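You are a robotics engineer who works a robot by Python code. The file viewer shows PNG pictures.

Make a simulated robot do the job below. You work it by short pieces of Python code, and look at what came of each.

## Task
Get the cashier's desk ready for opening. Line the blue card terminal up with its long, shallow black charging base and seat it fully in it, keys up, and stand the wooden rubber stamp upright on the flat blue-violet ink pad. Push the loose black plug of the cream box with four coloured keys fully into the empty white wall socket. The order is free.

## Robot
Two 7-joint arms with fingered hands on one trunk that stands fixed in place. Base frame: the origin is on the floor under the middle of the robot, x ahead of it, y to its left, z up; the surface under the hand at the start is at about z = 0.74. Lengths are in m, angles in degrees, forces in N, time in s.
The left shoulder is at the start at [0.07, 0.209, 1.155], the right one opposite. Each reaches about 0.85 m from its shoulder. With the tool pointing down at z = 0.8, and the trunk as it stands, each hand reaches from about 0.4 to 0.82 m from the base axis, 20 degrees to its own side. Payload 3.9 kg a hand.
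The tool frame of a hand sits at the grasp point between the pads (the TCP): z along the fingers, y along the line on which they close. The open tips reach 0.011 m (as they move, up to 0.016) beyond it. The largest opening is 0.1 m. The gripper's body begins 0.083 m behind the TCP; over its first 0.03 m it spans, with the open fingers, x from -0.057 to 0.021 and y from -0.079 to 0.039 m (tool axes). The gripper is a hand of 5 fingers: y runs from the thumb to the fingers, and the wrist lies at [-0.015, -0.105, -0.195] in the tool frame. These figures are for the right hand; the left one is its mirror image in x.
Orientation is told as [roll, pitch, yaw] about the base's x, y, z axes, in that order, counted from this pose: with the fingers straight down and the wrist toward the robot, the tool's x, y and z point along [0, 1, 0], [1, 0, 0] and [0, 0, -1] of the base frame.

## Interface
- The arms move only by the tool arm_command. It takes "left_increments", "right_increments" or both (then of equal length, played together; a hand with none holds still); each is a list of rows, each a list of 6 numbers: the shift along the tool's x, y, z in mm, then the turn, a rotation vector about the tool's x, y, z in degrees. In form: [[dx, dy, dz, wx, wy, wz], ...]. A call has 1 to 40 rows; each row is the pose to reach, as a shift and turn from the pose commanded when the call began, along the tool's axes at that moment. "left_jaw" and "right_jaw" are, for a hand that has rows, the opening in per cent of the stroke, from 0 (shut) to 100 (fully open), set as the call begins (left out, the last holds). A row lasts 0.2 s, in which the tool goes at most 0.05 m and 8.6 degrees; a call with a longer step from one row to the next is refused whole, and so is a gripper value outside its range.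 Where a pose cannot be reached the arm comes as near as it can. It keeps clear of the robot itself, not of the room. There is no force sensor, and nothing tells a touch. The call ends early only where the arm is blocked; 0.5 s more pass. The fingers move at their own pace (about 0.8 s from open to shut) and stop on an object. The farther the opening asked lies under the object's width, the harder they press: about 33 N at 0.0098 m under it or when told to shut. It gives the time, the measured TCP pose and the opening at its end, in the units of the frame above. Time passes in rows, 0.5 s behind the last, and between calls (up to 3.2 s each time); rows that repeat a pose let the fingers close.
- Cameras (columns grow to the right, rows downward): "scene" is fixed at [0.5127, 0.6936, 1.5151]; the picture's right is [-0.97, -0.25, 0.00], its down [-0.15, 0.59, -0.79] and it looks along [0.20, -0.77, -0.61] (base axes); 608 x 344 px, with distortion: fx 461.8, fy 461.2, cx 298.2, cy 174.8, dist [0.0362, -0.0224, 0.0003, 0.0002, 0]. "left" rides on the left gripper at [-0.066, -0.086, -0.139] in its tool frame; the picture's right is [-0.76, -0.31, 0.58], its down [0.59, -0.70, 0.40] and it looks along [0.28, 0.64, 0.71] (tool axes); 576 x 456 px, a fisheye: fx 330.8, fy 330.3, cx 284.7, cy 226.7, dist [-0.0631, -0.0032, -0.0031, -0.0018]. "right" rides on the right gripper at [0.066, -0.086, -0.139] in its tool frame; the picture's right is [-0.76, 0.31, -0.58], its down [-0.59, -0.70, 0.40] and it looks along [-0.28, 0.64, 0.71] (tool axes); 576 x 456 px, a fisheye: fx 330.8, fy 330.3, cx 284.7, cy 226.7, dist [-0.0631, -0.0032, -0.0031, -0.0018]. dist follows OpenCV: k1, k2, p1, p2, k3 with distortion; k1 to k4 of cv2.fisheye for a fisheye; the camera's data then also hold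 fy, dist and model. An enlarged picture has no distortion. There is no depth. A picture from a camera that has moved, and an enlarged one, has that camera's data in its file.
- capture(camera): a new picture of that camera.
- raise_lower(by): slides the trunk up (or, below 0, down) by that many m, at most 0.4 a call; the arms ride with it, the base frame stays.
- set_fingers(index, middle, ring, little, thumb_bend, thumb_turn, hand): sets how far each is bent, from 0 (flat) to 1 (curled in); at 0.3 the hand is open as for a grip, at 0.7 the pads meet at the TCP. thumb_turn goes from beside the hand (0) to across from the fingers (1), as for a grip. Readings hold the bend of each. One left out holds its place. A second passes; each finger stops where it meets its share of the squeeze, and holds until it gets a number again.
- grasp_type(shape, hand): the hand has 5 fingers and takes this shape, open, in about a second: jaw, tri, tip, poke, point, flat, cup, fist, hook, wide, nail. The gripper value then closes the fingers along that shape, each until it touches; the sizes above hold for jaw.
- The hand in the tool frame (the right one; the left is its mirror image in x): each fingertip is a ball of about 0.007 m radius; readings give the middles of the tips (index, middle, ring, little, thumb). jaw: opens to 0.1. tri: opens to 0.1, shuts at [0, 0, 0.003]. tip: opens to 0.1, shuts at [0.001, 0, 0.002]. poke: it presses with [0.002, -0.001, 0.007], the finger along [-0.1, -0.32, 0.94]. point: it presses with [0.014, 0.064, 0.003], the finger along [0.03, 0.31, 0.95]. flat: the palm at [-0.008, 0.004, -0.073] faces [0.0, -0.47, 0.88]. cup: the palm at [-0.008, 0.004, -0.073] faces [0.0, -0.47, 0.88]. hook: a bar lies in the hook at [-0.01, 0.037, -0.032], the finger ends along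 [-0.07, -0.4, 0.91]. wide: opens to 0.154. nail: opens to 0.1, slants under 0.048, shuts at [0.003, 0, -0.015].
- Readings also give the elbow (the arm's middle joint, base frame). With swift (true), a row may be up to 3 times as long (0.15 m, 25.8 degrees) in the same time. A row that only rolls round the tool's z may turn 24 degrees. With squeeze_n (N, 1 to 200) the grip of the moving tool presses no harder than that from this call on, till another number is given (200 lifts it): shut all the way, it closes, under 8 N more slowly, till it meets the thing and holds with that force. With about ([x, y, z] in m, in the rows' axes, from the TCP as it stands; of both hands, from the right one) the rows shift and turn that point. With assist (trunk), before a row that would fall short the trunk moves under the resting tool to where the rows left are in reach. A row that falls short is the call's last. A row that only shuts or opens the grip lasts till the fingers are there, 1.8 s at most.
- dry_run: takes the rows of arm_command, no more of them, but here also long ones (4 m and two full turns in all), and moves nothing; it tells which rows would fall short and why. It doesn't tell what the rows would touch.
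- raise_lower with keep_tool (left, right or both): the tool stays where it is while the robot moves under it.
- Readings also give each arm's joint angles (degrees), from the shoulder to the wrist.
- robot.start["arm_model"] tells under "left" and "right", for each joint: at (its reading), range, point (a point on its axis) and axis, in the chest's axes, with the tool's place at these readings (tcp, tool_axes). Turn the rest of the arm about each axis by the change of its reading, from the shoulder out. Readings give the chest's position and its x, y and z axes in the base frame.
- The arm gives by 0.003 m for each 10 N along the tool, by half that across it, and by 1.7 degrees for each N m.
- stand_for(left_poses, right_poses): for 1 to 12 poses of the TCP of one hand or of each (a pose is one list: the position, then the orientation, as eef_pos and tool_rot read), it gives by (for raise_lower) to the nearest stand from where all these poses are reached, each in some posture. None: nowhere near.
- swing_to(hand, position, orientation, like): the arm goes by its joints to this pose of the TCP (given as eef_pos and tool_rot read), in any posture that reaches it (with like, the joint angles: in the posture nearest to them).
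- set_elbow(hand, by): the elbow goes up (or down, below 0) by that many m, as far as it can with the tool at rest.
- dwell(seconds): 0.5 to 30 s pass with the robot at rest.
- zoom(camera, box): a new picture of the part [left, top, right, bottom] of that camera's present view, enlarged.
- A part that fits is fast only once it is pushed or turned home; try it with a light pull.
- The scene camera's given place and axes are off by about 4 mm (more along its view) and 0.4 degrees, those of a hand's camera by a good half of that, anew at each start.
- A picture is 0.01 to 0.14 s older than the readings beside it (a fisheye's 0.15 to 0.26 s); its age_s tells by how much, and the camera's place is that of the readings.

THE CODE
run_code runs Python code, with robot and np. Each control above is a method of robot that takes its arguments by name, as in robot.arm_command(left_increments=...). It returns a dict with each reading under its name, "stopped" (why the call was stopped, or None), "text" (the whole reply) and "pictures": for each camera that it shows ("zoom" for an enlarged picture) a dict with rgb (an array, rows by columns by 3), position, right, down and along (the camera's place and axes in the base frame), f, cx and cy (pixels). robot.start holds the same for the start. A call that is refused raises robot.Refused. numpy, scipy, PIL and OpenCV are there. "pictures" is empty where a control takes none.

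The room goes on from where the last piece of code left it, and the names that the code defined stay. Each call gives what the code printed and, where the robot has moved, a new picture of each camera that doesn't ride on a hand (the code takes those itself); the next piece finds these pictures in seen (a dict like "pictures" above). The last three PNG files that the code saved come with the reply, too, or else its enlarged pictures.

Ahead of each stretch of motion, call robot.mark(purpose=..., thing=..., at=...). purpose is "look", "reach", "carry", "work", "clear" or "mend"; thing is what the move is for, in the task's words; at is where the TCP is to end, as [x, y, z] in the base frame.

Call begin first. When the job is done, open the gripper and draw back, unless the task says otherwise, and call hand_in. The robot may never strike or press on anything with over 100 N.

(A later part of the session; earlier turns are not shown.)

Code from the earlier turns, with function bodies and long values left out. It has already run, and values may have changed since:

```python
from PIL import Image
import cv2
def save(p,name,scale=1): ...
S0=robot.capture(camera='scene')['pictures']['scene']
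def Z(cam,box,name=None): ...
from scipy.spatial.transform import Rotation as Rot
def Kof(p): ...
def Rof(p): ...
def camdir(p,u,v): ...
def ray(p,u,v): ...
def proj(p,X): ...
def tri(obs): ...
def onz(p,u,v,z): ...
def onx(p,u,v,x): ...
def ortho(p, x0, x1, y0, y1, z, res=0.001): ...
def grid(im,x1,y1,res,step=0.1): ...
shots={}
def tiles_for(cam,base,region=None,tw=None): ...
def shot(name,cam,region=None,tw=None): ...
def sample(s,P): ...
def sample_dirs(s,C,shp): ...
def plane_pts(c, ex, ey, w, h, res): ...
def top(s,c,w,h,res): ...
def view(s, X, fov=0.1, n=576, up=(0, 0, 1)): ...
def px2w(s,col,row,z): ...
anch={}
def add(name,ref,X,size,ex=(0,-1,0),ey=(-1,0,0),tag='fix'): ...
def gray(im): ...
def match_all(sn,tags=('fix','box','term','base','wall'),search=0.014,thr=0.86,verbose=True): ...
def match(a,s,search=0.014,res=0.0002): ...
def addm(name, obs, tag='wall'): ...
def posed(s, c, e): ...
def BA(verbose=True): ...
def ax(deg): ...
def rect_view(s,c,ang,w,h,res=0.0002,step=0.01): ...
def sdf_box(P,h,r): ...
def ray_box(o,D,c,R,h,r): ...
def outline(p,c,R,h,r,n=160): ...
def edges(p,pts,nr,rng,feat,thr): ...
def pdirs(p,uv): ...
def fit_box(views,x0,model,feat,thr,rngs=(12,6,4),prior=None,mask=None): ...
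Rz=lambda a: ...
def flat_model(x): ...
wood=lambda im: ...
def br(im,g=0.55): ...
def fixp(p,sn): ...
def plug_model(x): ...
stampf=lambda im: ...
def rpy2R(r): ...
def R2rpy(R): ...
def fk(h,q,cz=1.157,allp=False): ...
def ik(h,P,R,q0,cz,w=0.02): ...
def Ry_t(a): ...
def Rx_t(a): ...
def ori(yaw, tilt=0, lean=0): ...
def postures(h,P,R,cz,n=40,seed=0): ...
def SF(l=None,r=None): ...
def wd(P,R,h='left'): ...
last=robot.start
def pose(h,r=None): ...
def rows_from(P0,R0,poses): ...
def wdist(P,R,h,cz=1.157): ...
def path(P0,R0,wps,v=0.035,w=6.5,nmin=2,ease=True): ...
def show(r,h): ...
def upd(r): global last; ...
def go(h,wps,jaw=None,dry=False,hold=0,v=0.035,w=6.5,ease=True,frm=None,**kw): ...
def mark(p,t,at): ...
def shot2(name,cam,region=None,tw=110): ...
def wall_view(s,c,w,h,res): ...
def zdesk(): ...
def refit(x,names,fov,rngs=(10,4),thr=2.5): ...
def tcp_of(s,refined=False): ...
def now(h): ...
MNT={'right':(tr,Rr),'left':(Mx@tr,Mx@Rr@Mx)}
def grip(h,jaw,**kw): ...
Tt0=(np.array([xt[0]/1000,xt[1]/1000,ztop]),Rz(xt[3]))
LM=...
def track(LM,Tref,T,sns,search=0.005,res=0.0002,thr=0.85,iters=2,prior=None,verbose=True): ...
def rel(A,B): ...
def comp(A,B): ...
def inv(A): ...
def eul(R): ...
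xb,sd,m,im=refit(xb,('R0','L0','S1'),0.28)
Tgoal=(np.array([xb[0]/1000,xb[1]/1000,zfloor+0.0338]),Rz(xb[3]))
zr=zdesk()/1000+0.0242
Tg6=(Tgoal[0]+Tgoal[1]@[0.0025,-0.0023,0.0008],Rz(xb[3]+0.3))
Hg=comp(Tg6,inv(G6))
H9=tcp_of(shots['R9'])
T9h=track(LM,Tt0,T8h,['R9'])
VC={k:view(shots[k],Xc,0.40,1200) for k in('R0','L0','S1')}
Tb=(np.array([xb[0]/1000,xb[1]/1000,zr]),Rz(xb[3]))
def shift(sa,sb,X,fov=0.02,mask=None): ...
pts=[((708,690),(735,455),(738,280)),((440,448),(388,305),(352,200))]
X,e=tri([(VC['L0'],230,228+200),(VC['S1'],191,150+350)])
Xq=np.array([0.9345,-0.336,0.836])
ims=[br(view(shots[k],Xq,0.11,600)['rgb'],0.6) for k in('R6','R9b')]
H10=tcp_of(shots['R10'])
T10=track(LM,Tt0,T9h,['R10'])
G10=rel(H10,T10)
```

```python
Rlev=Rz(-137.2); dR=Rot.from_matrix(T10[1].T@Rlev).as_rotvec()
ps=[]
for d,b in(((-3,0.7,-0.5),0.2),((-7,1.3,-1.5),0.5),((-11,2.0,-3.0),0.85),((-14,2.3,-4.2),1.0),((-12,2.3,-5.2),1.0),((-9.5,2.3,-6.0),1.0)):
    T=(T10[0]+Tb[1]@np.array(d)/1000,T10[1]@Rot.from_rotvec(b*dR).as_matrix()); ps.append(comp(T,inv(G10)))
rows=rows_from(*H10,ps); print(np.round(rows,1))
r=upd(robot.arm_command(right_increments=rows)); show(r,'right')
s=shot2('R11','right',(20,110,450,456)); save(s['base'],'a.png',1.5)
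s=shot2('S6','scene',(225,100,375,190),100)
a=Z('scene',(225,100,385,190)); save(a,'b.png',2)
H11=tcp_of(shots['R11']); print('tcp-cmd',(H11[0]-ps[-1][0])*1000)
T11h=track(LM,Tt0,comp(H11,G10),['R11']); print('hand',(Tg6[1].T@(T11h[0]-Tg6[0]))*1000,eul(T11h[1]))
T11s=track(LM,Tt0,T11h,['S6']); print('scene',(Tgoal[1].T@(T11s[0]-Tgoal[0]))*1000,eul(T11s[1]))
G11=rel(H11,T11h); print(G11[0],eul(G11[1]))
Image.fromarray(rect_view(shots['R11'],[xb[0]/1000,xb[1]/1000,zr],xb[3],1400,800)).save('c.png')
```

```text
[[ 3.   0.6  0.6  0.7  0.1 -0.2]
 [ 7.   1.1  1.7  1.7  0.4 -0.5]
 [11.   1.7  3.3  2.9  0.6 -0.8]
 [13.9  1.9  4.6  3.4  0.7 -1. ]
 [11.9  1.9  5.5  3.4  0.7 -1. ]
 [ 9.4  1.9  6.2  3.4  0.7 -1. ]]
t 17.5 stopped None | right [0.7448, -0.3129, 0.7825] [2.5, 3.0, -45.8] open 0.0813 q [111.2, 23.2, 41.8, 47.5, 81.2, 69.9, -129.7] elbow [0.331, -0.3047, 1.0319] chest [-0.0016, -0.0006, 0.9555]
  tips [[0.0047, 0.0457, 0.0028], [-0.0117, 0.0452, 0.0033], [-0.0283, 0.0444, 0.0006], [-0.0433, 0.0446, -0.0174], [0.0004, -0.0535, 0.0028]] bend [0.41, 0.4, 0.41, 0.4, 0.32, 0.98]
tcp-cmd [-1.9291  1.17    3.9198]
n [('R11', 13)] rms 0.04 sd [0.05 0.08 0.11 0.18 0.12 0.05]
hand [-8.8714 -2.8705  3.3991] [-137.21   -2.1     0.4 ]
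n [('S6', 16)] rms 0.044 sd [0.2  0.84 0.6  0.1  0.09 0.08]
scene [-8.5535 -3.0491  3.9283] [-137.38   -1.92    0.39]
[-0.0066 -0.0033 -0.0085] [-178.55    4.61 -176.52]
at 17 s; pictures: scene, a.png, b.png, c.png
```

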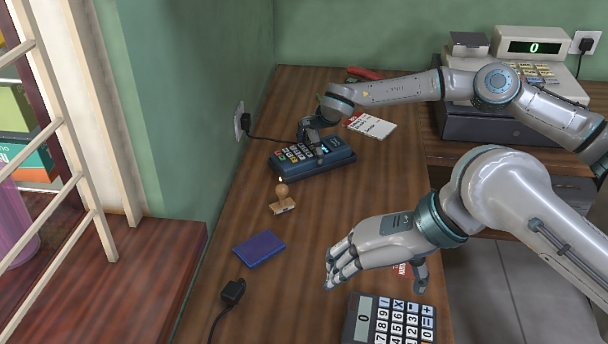

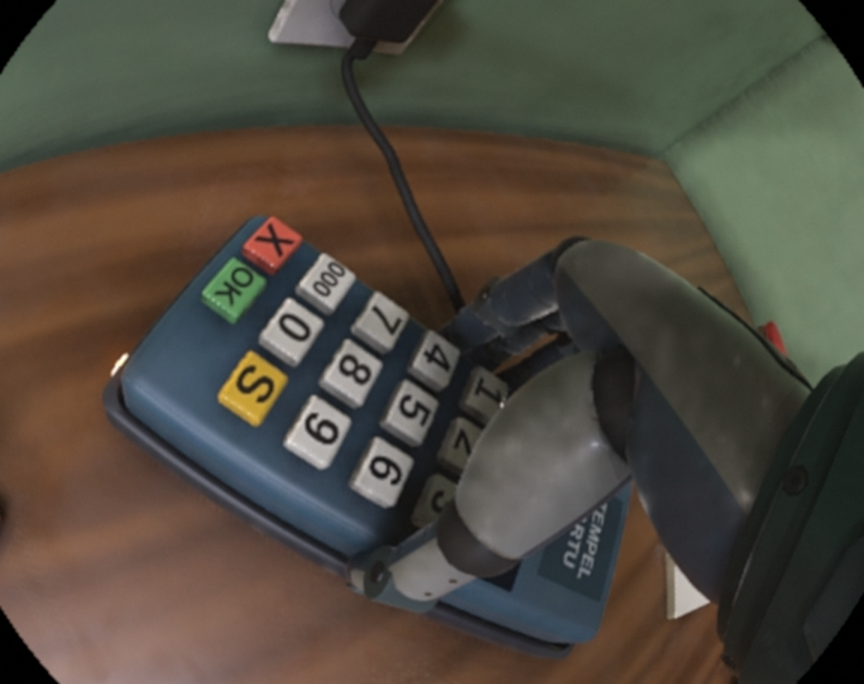

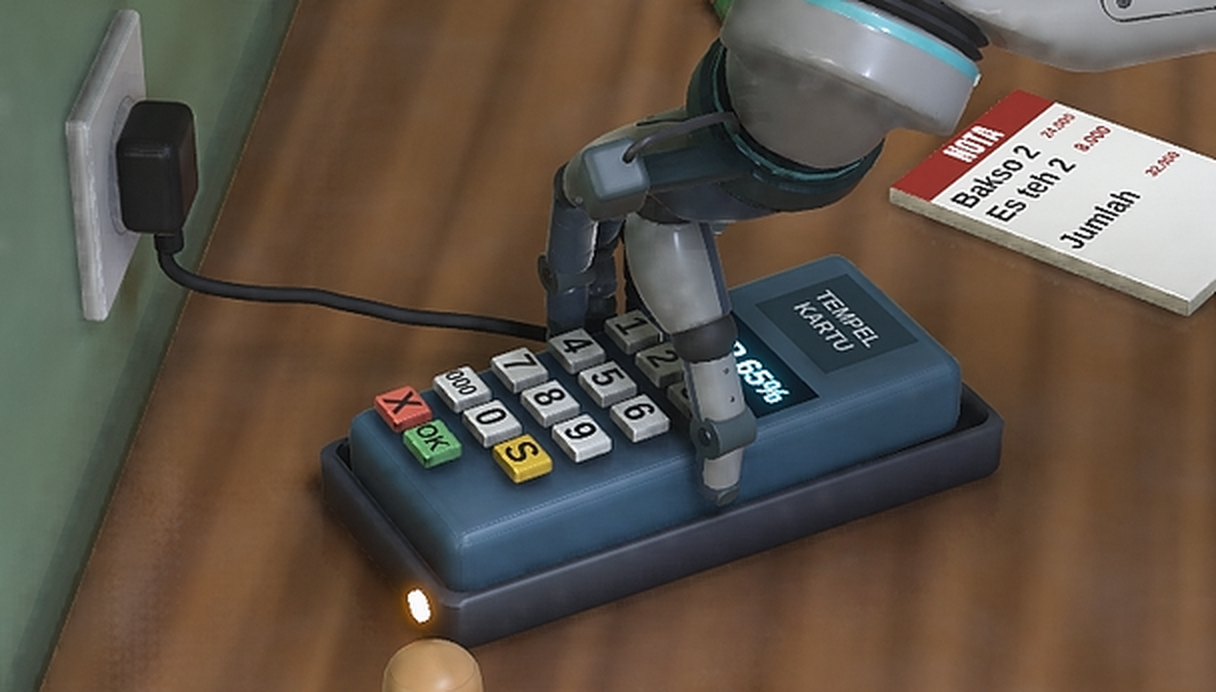

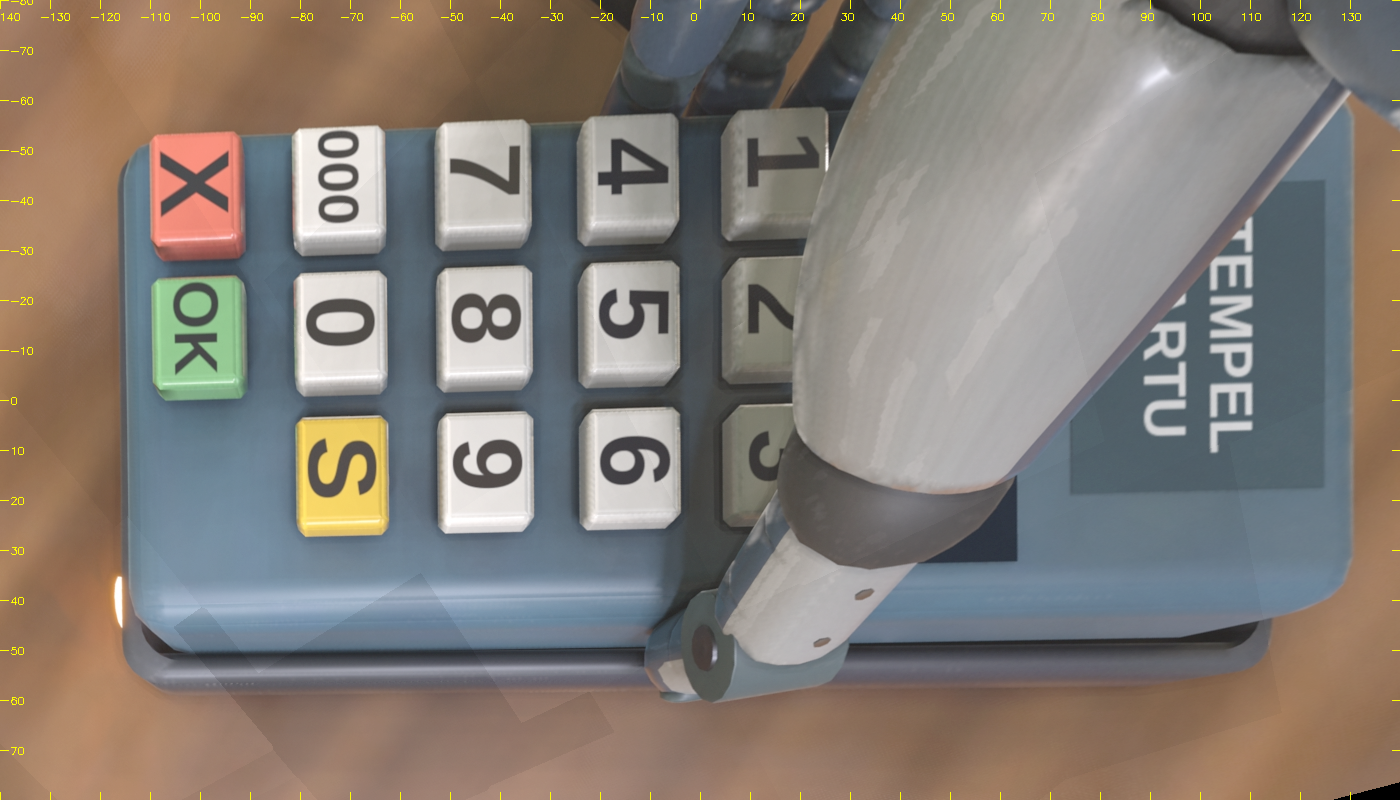

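```python
ims=[br(view(shots[k],[0.86,-0.35,0.795],0.2,1000)['rgb'][350:650],0.7) for k in('S1','S5','S6')]
for im in ims:
    for y in range(0,300,25): im[y,::6]=(255,255,0)
    for x in range(0,1000,50): im[::6,x]=(255,255,0)
Image.fromarray(np.vstack(ims)).save('a.png')
ims=[rect_view(shots[k],[xb[0]/1000,xb[1]/1000,zr],xb[3],1400,700) for k in('S1','S6')]
Image.fromarray(ims[0]).save('b.png'); Image.fromarray(ims[1]).save('c.png')
```

```text
at 17 s; pictures: a.png, b.png, c.png
```

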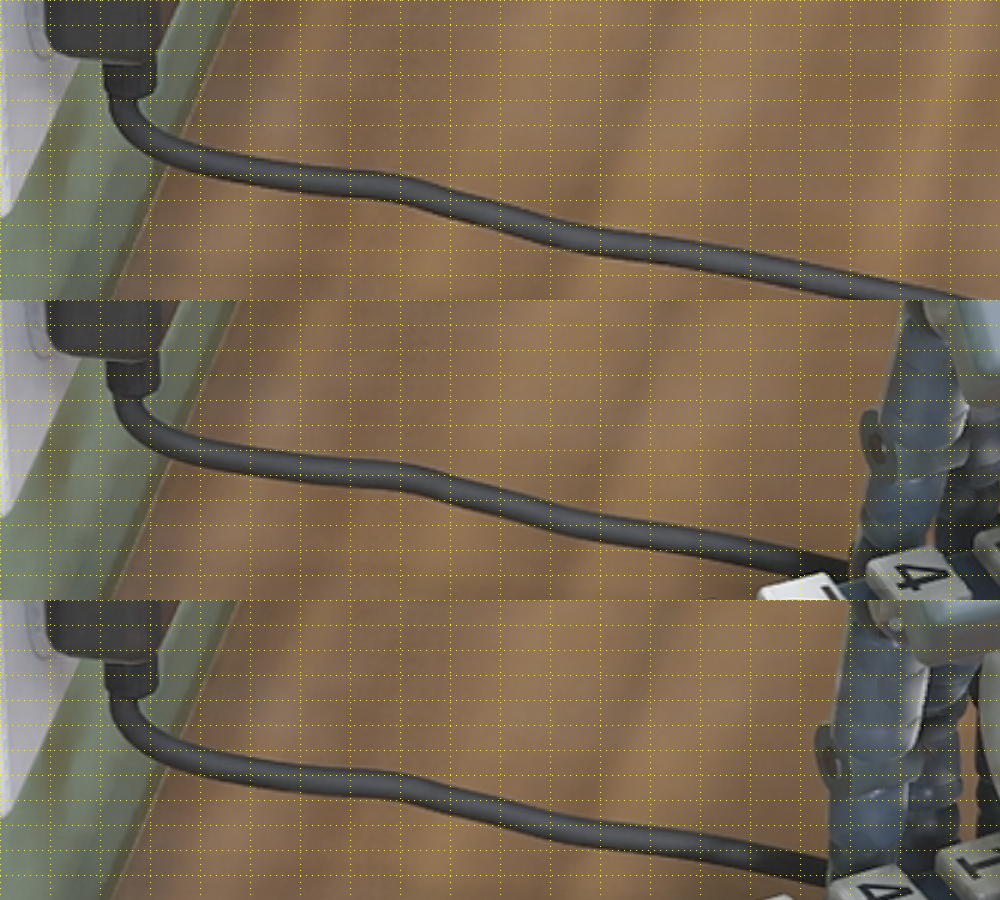

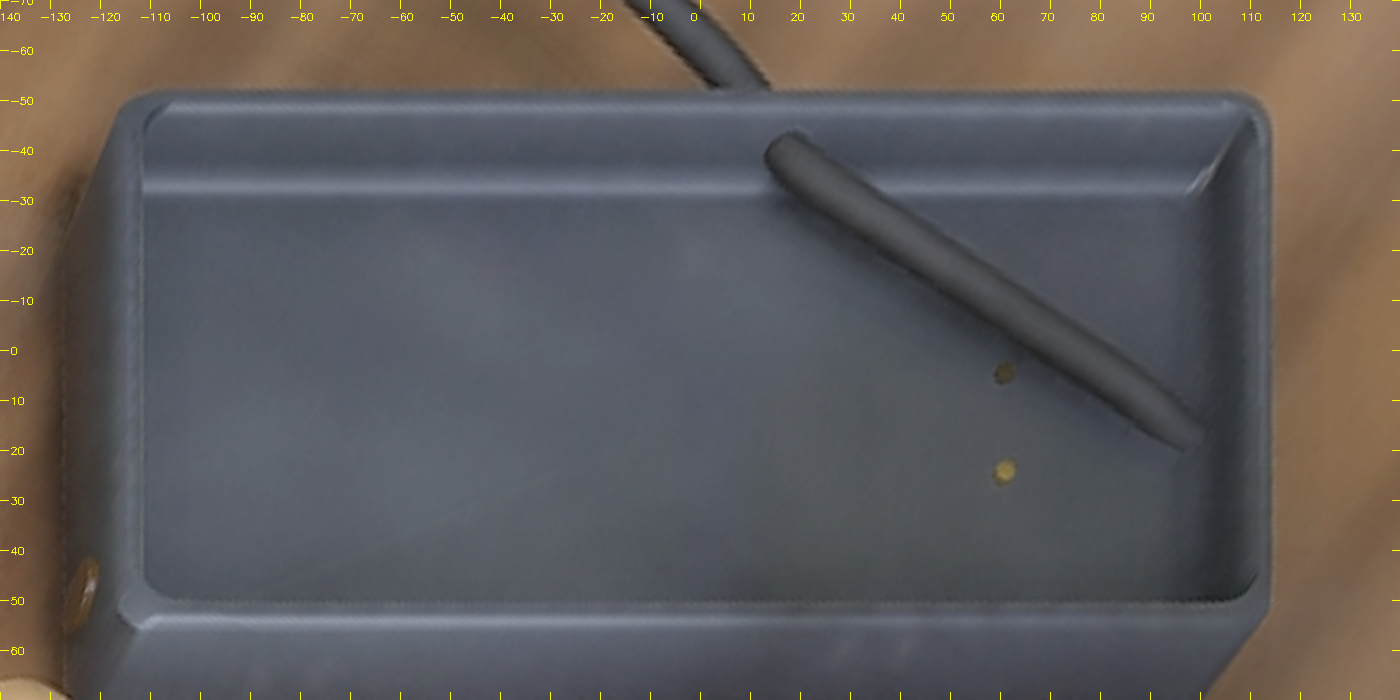

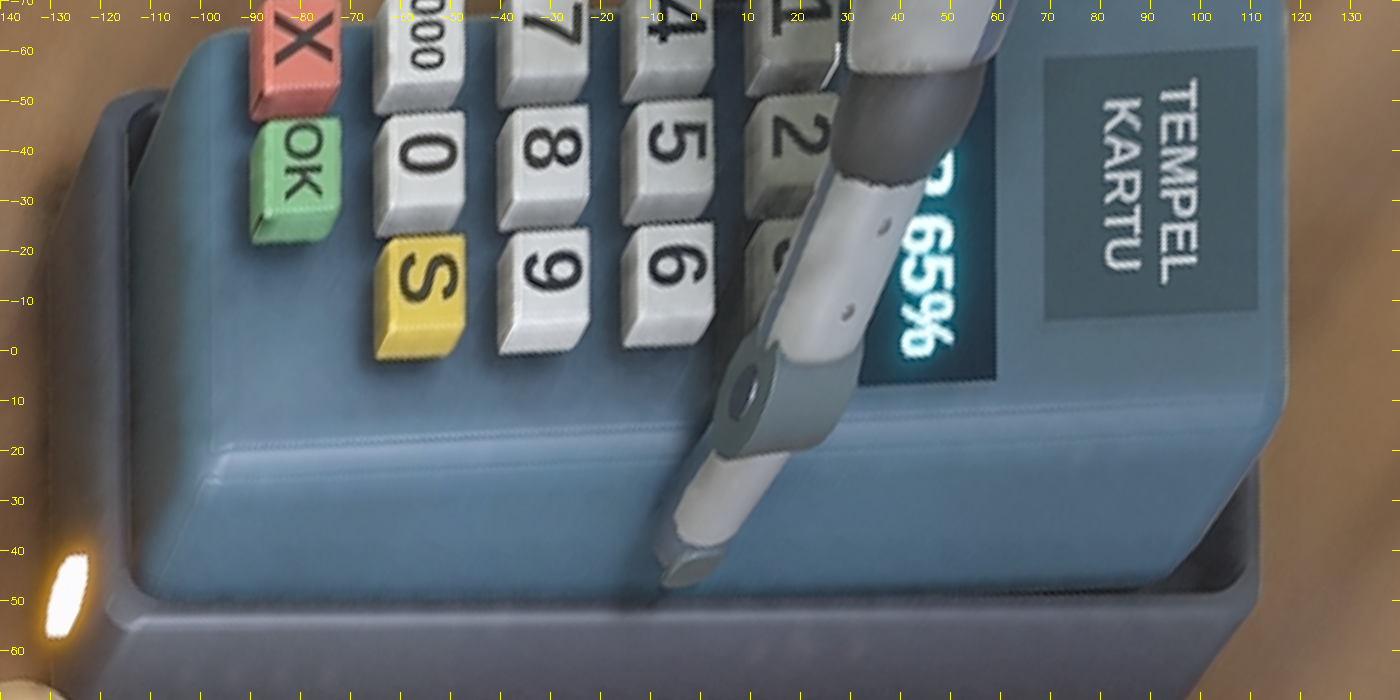

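```python
Hc=ps[-1]  # pose now commanded
Tc=comp(Hc,G11); dR=Rot.from_matrix(Tc[1].T@Rz(-137.2)).as_rotvec(); print(np.degrees(dR),eul(Tc[1]),Tb[1].T@(Tc[0]-Tg6[0])*1000)
ps2=[]
for d,b in(((-4,1.5,2.5),0.2),((-9,3,3),0.4),((-13,3.5,3),0.6),((-13.5,3.5,2.5),0.8),((-7,3.5,1),1.0),((-2,3.5,-1),1.0),((-2,3.5,-2),1.0)):
    T=(Tc[0]+Tb[1]@np.array(d)/1000,Tc[1]@Rot.from_rotvec(b*dR).as_matrix()); ps2.append(comp(T,inv(G11)))
rows=rows_from(*Hc,ps2); print(np.round(rows,1))
mark('mend','blue card terminal',ps2[-1][0])
r=upd(robot.arm_command(right_increments=rows)); show(r,'right')
s=shot2('R12','right',(20,110,450,456)); save(s['base'],'a.png',1.5)
s=shot2('S7','scene',(225,100,375,190),100)
H12=tcp_of(shots['R12']); print('tcp-cmd',(H12[0]-ps2[-1][0])*1000)
T12h=track(LM,Tt0,comp(H12,G11),['R12']); print('hand',(Tg6[1].T@(T12h[0]-Tg6[0]))*1000,eul(T12h[1]))
T12s=track(LM,Tt0,T12h,['S7']); print('scene',(Tgoal[1].T@(T12s[0]-Tgoal[0]))*1000,eul(T12s[1]))
G12=rel(H12,T12h); print(G12[0],eul(G12[1]))
Image.fromarray(rect_view(shots['S7'],[xb[0]/1000,xb[1]/1000,zr],xb[3],1400,700)).save('b.png')
ims=[br(view(shots[k],[0.86,-0.35,0.795],0.2,1000)['rgb'][350:680],0.7) for k in('S1','S7')]
for im in ims:
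    for y in range(0,330,25): im[y,::6]=(255,255,0)
Image.fromarray(np.vstack(ims)).save('c.png')
```

```text
[ 0.1799  2.0676 -0.0206] [-137.18   -2.07   -0.18] [-9.4924 -0.6669 -0.4984]
[[ 4.1  1.5 -2.5 -0.   0.4 -0. ]
 [ 9.2  3.1 -2.9 -0.1  0.8 -0. ]
 [13.2  3.7 -2.8 -0.1  1.2 -0.1]
 [13.7  3.8 -2.3 -0.2  1.6 -0.1]
 [ 7.2  3.7 -1.2 -0.2  2.1 -0.1]
 [ 2.2  3.6  0.6 -0.2  2.1 -0.1]
 [ 2.1  3.7  1.6 -0.2  2.1 -0.1]]
t 19.3 stopped None | right [0.7529, -0.3102, 0.781] [4.7, 2.9, -45.3] open 0.0812 q [110.6, 23.7, 42.9, 47.2, 81.6, 67.9, -128.7] elbow [0.3323, -0.3064, 1.0327] chest [0.0003, 0.0004, 0.9561]
  tips [[0.0069, 0.0442, 0.0033], [-0.0108, 0.044, 0.0046], [-0.0274, 0.043, 0.0003], [-0.0428, 0.0462, -0.0169], [0.0027, -0.0529, 0.0042]] bend [0.41, 0.41, 0.42, 0.39, 0.32, 0.97]
tcp-cmd [2.0631 3.5672 6.0291]
n [('R12', 13)] rms 0.041 sd [0.05 0.07 0.11 0.19 0.12 0.05]
hand [-18.7374   1.5805   3.6884] [-138.51   -1.87    0.47]
n [('S7', 16)] rms 0.052 sd [0.2  0.82 0.59 0.1  0.09 0.08]
scene [-17.5727  -1.186    3.8035] [-138.64   -1.73    0.58]
[-0.0033 -0.0032 -0.0084] [-176.84    6.4  -176.38]
at 19 s; pictures: scene, a.png, b.png, c.png
```

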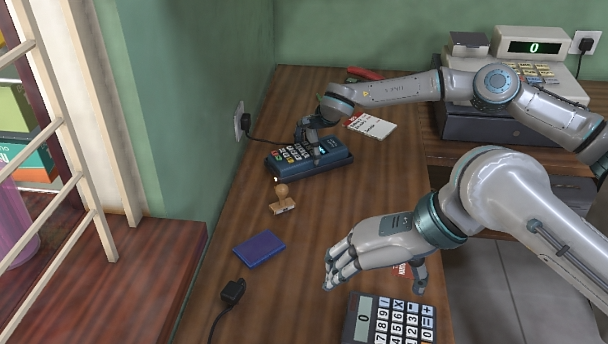

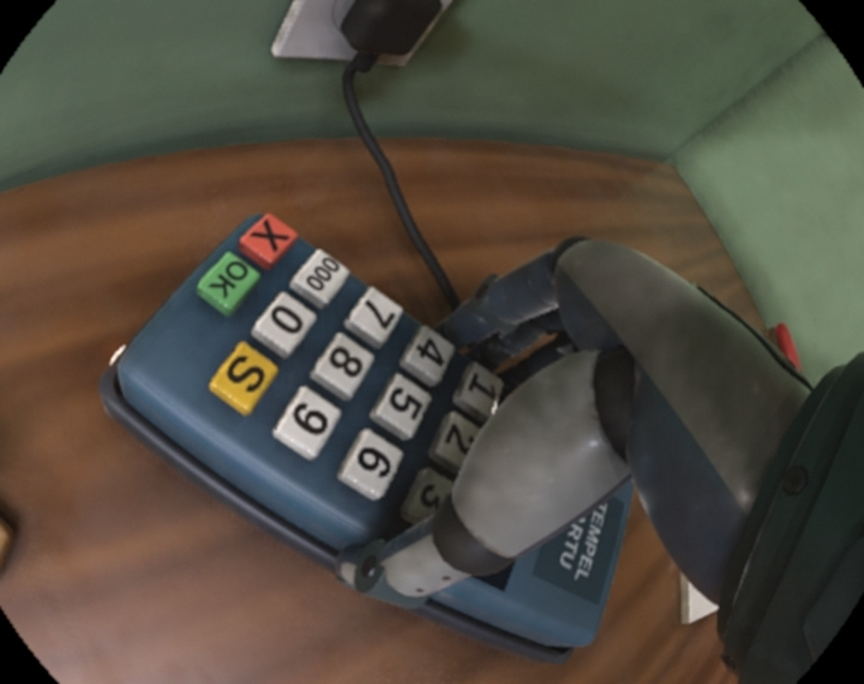

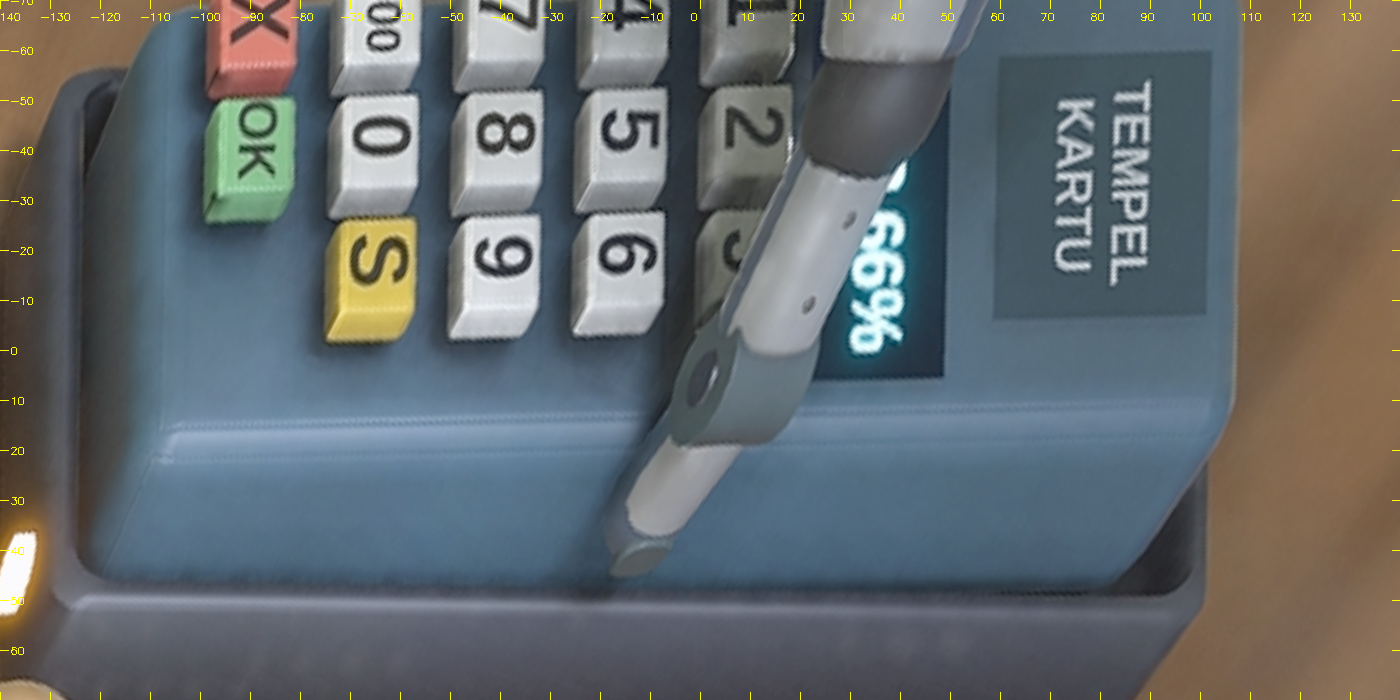

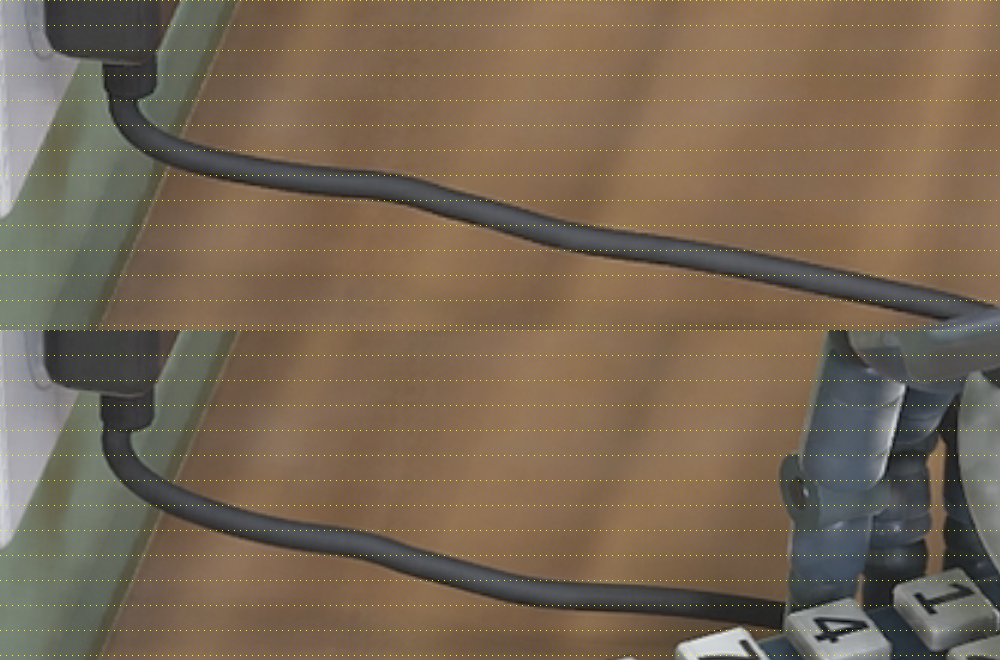

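```python
Hc=ps2[-1]
ps3=[(Hc[0]+Tb[1]@np.array(d)/1000,Hc[1]) for d in((0,0.4,4),(0.3,0.6,7.5),(0.3,0.6,7.5),(0.3,0.6,5))]
mark('carry','blue card terminal',ps3[-1][0])
r=upd(robot.arm_command(right_increments=rows_from(*Hc,ps3))); show(r,'right')
mark('clear','blue card terminal',ps3[-1][0])
r=grip('right',100)
s=shot2('R13','right',(20,110,450,456)); save(s['base'],'a.png',1.5)
s=shot2('S8','scene',(225,100,375,190),100)
T13h=track(LM,Tt0,(T12h[0]+Tb[1]@[0.004,0,0],T12h[1]),['R13']); print('hand',(Tg6[1].T@(T13h[0]-Tg6[0]))*1000,eul(T13h[1]))
T13s=track(LM,Tt0,T13h,['S8']); print('scene',(Tgoal[1].T@(T13s[0]-Tgoal[0]))*1000,eul(T13s[1]))
Image.fromarray(rect_view(shots['R13'],[xb[0]/1000,xb[1]/1000,zr],xb[3],1400,900)).save('b.png')
a=Z('scene',(225,100,385,190)); save(a,'c.png',2)
```

```text
t 20.6 stopped None | right [0.7502, -0.3139, 0.7822] [4.5, 3.1, -45.8] open 0.0806 q [110.8, 23.8, 42.8, 47.2, 81.6, 68.5, -128.8] elbow [0.3333, -0.305, 1.0327] chest [-0.0001, -0.0002, 0.9553]
  tips [[0.0069, 0.0442, 0.0033], [-0.0108, 0.044, 0.0046], [-0.027, 0.0437, 0.0008], [-0.0434, 0.0454, -0.0171], [0.0017, -0.0543, 0.0028]] bend [0.42, 0.4, 0.41, 0.4, 0.32, 0.98]
t 21.9 stopped None | right [0.7512, -0.3134, 0.7812] [4.4, 3.3, -45.7] open 0.1 q [110.7, 23.9, 42.9, 47.2, 81.7, 68.4, -129.1] elbow [0.3333, -0.305, 1.0327] chest [0.0003, -0.0005, 0.9552]
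  tips [[0.0068, 0.0563, 0.0001], [-0.0117, 0.0565, 0.0041], [-0.0284, 0.0574, 0.0001], [-0.0424, 0.0515, -0.0202], [0.0003, -0.0591, 0.0029]] bend [0.3, 0.3, 0.3, 0.32, 0.27, 0.98]
n [('R13', 13)] rms 0.04 sd [0.05 0.07 0.11 0.2  0.13 0.05]
hand [-15.3274   0.1314   4.0237] [-138.31   -1.24    1.98]
n [('S8', 15)] rms 0.049 sd [0.21 0.86 0.61 0.1  0.09 0.08]
scene [-13.5413  -1.1932   3.4572] [-138.57   -1.06    1.94]
at 22 s; pictures: scene, a.png, b.png, c.png
```

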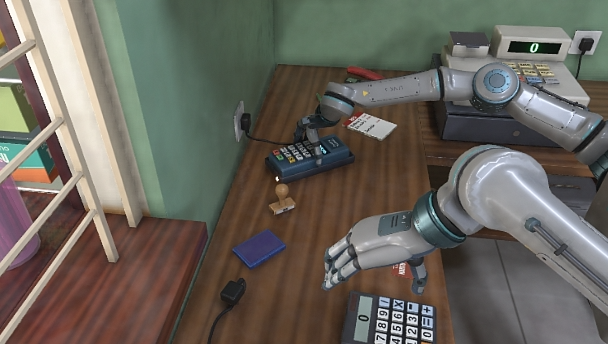

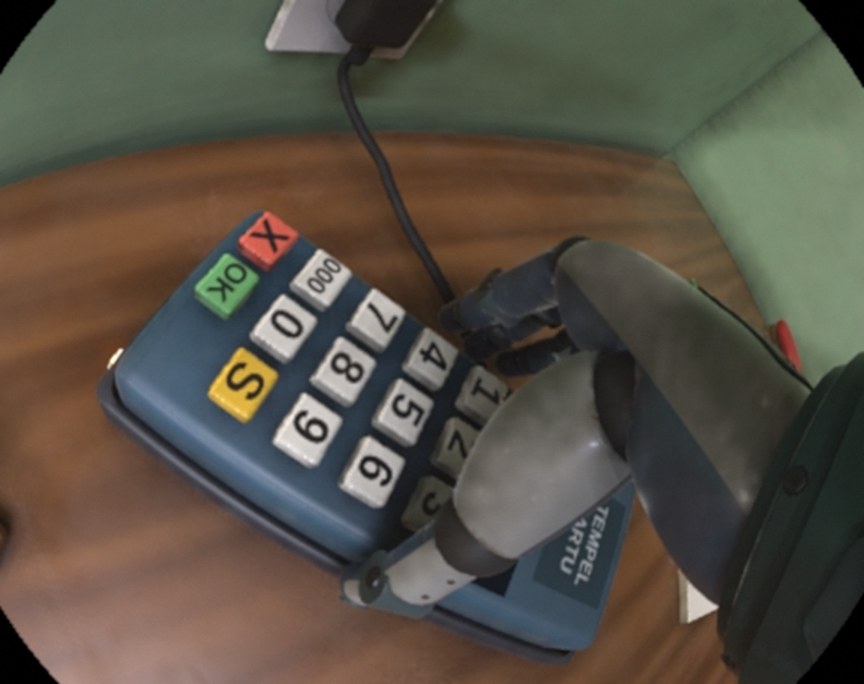

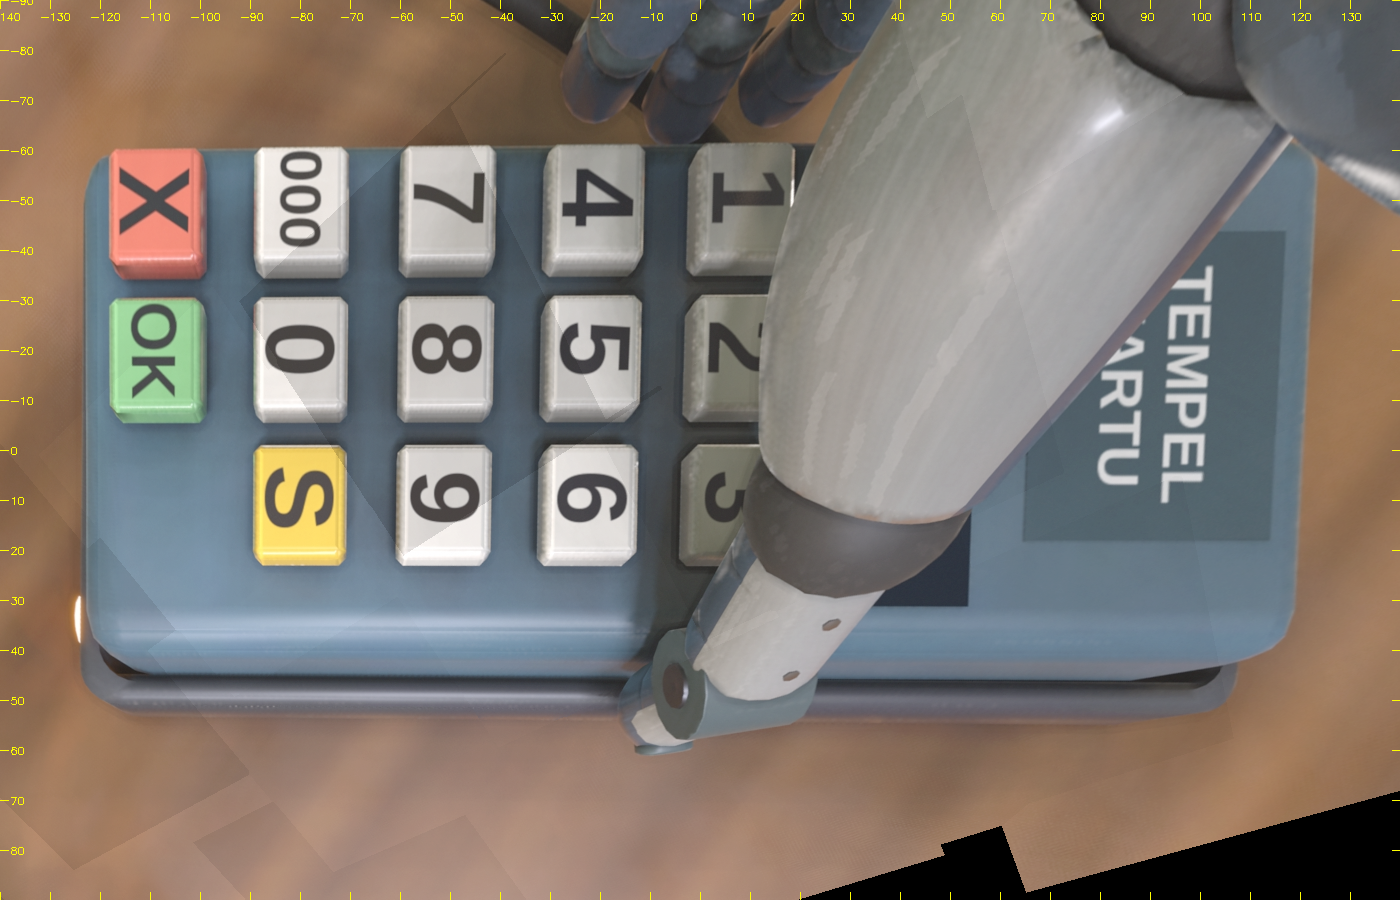

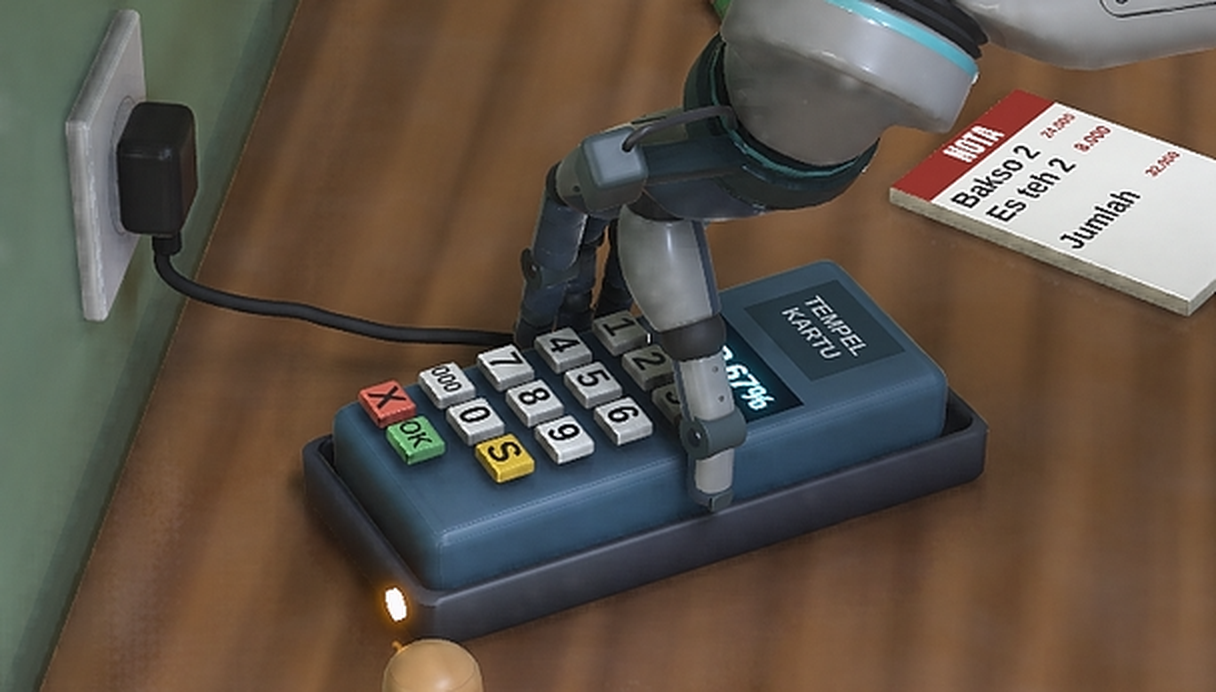

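```python
def camof(h,P,R):
    t,Rm=MNT[h]; b=dict(shots['R0' if h=='right' else 'L0']['base']); Rc=R@Rm
    b.update(position=P+R@t,right=Rc[:,0],down=Rc[:,1],along=Rc[:,2]); return b
sock=(anch['h1']['X']+anch['h2']['X'])/2; print(sock)
qr=np.array(last['right_joint angles'])
for P,yaw,tilt in(((0.58,-0.33,0.92),10,25),((0.58,-0.33,0.92),15,20),((0.60,-0.32,0.90),10,30),((0.58,-0.33,0.92),0,30),((0.58,-0.30,0.92),20,25)):
    P=np.array(P); R=ori(yaw,tilt); c=camof('right',P,R); q,e=ik('right',P,R,qr,0.9555)
    print(P,yaw,tilt,c['position'],proj(c,[sock,[0.784,0.174,0.77],[0.779,0.026,0.75],[0.75,-0.31,0.78]]).round(0).tolist(),q.round(0),round(e,1))
```

```text
[0.8669 0.2655 0.8399]
[ 0.58 -0.33  0.92] 10 25 [ 0.4339 -0.2891  1.0091] [[58.0, 20.0], [30.0, 68.0], [57.0, 120.0], [215.0, 270.0]] [ 133.   89.   63.  115.   63.   52. -170.] 0.0
[ 0.58 -0.33  0.92] 15 20 [ 0.4389 -0.2999  1.0207] [[89.0, 11.0], [60.0, 57.0], [86.0, 109.0], [234.0, 265.0]] [ 170.   79.   22.  112.   73.   49. -172.] 11.8
[ 0.6  -0.32  0.9 ] 10 30 [ 0.4468 -0.2804  0.9769] [[49.0, 26.0], [19.0, 74.0], [46.0, 128.0], [217.0, 287.0]] [ 130.   88.   60.  115.   56.   41. -159.] 0.0
[ 0.58 -0.33  0.92] 0 30 [ 0.436  -0.2644  0.9969] [[11.0, 25.0], [-16.0, 77.0], [11.0, 129.0], [185.0, 270.0]] [ 131.   90.   63.  122.   41.   55. -149.] 0.0
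[ 0.58 -0.3   0.92] 20 25 [ 0.429  -0.2851  1.0091] [[104.0, 38.0], [74.0, 83.0], [101.0, 140.0], [252.0, 304.0]] [ 170.   82.   22.  115.   75.   42. -172.] 10.6
at 22 s; pictures: none, as the robot has not moved
```

```python
res=[]
for x in(0.62,0.66):
  for yaw in(-10,0,10):
    for tilt in(10,25):
      for lean in(10,25):
        P=np.array([x,-0.29,0.91]); R=ori(yaw,tilt,lean); c=camof('right',P,R)
        q=qr.copy(); P0,R0_=pose('right')
        for p,r_ in path(P0,R0_,[(P,R)],0.06,15): q,e=ik('right',p,r_,q,0.9555)
        uv=proj(c,[sock])[0]
        print(x,yaw,tilt,lean,c['position'].round(2),uv.round(0),np.hypot(*(uv-[285,227])).round(0),q.round(0),round(e,1),fk('right',q,0.9555,True)[2][3].round(2))
print(onz(fixp(S0,'S0'),445,143,0.739),onz(fixp(S0,'S0'),588,148,0.739))
```

```text
0.62 -10 10 10 [ 0.52 -0.23  1.04] [-12.  42.] 350.0 [ 148.   62.   40.  103.   70.   57. -142.] 0.0 [ 0.17 -0.45  1.07]
0.62 -10 10 25 [ 0.51 -0.27  1.05] [ -3. 109.] 311.0 [ 141.   72.   48.  102.   81.   49. -147.] 0.0 [ 0.16 -0.48  1.03]
0.62 -10 25 10 [ 0.49 -0.23  1.01] [-23.  64.] 349.0 [ 153.   69.   33.  114.   45.   48. -121.] 0.0 [ 0.14 -0.47  1.05]
0.62 -10 25 25 [ 0.48 -0.26  1.01] [-10. 131.] 310.0 [ 146.   80.   41.  112.   60.   35. -130.] 0.0 [ 0.13 -0.49  1.  ]
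0.62 0 10 10 [ 0.51 -0.25  1.04] [31. 27.] 323.0 [ 144.   65.   45.  100.   80.   54. -160.] 0.0 [ 0.17 -0.46  1.05]
0.62 0 10 25 [ 0.51 -0.29  1.05] [40. 90.] 281.0 [ 134.   72.   54.   96.   96.   50. -169.] 0.0 [ 0.16 -0.48  1.02]
0.62 0 25 10 [ 0.48 -0.25  1.01] [16. 59.] 317.0 [ 150.   74.   37.  111.   60.   40. -141.] 0.0 [ 0.14 -0.48  1.03]
0.62 0 25 25 [ 0.48 -0.29  1.01] [ 32. 123.] 273.0 [ 138.   80.   48.  106.   88.   32. -161.] 0.0 [ 0.13 -0.49  0.99]
0.62 10 10 10 [ 0.5  -0.27  1.04] [78. 20.] 293.0 [ 144.   66.   43.   98.   90.   51. -172.] 8.6 [ 0.17 -0.46  1.05]
0.62 10 10 25 [ 0.51 -0.31  1.05] [85. 78.] 249.0 [ 117.   74.   74.   96.   90.   54. -172.] 22.7 [ 0.17 -0.48  1.  ]
0.62 10 25 10 [ 0.47 -0.27  1.01] [58. 62.] 281.0 [ 143.   77.   44.  106.   82.   36. -167.] 0.0 [ 0.14 -0.48  1.01]
0.62 10 25 25 [ 0.48 -0.31  1.01] [ 76. 120.] 235.0 [ 101.   82.   88.  104.   90.   37. -172.] 18.2 [ 0.14 -0.49  0.97]
0.66 -10 10 10 [ 0.56 -0.23  1.04] [-25.  51.] 357.0 [ 140.   56.   44.   93.   76.   53. -145.] 0.0 [ 0.2  -0.44  1.08]
0.66 -10 10 25 [ 0.55 -0.27  1.05] [-16. 119.] 320.0 [ 133.   64.   52.   92.   87.   46. -150.] 0.0 [ 0.19 -0.46  1.04]
0.66 -10 25 10 [ 0.53 -0.23  1.01] [-35.  69.] 357.0 [ 145.   62.   37.  105.   49.   42. -119.] 0.0 [ 0.18 -0.45  1.07]
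0.66 -10 25 25 [ 0.52 -0.26  1.01] [-22. 137.] 320.0 [ 138.   71.   44.  103.   66.   29. -129.] 0.0 [ 0.16 -0.47  1.03]
0.66 0 10 10 [ 0.55 -0.25  1.04] [16. 33.] 332.0 [ 135.   59.   50.   89.   85.   52. -163.] 0.0 [ 0.2  -0.44  1.06]
0.66 0 10 25 [ 0.55 -0.29  1.05] [25. 98.] 290.0 [ 116.   66.   73.   85.   93.   53. -172.] 0.4 [ 0.2  -0.46  1.01]
0.66 0 25 10 [ 0.52 -0.25  1.01] [ 2. 62.] 328.0 [ 142.   66.   41.  102.   66.   34. -140.] 0.0 [ 0.17 -0.46  1.05]
0.66 0 25 25 [ 0.52 -0.29  1.01] [ 18. 127.] 285.0 [ 128.   72.   55.   96.   96.   28. -165.] 0.0 [ 0.17 -0.48  1.01]
0.66 10 10 10 [ 0.54 -0.27  1.04] [62. 24.] 302.0 [ 134.   61.   52.   89.   90.   49. -172.] 13.6 [ 0.2  -0.45  1.05]
0.66 10 10 25 [ 0.55 -0.31  1.05] [70. 83.] 259.0 [ 112.   68.   78.   88.   90.   53. -172.] 27.8 [ 0.2  -0.46  1.  ]
0.66 10 25 10 [ 0.51 -0.27  1.01] [43. 62.] 293.0 [ 134.   69.   50.   96.   90.   32. -171.] 0.0 [ 0.17 -0.47  1.03]
0.66 10 25 25 [ 0.52 -0.31  1.01] [ 61. 122.] 247.0 [ 100.   75.   89.   96.   90.   36. -172.] 21.9 [ 0.17 -0.48  0.97]
[ 0.381  -0.5219  0.739 ] [-0.0188 -0.5987  0.739 ]
at 22 s; pictures: none, as the robot has not moved
```

```python
cur=pose('right'); Ppark=np.array([0.63,-0.29,0.91]); Rpark=ori(-2,20,20)
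wps=[(cur[0]+[0,0,0.035],cur[1]),(np.array([0.715,-0.305,0.875]),ori(-32,6,7)),(Ppark,Rpark)]
ps=go('right',wps,frm=cur,dry=True)
mark('clear','blue card terminal',Ppark)
r=go('right',wps,frm=cur)
s=shot2('R14','right'); save(s['base'],'a.png',1.5)
s=shot2('S9','scene',(200,100,400,344),110)
a=Z('scene',(225,100,385,190)); save(a,'b.png',2)
T14=track(LM,Tt0,T13s,['S9']); print('scene',(Tgoal[1].T@(T14[0]-Tgoal[0]))*1000,eul(T14[1]))
```

```text
11 rows: every row is in reach
right fingertips at the last pose, as now bent (base frame): [[0.681, -0.286, 0.93], [0.685, -0.302, 0.921], [0.685, -0.319, 0.919], [0.675, -0.34, 0.93], [0.575, -0.288, 0.886]]
t 24.5 stopped None | right [0.6289, -0.2895, 0.9091] [19.8, -20.2, -2.1] open 0.0994 q [143.5, 73.2, 42.4, 103.8, 80.5, 37.3, -151.8] elbow [0.1473, -0.4796, 1.0273] chest [0.0003, -0.0006, 0.9552]
  tips [[0.0068, 0.0563, 0.0001], [-0.0117, 0.0565, 0.0041], [-0.027, 0.0572, 0.0002], [-0.0426, 0.0538, -0.0209], [0.0001, -0.0578, 0.0034]] bend [0.3, 0.3, 0.3, 0.3, 0.28, 0.98]
  rows 11 err mm [-1.1  0.5 -0.9] deg [-0.19 -0.19 -0.17]
   ["right joints allow a turn about the tool's z of: [170.0, -10.0]"]
n [('S9', 19)] rms 0.051 sd [0.19 0.79 0.57 0.09 0.09 0.07]
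scene [-13.6272  -1.2413   3.4385] [-138.55   -1.01    1.89]
at 25 s; pictures: scene, a.png, b.png
```

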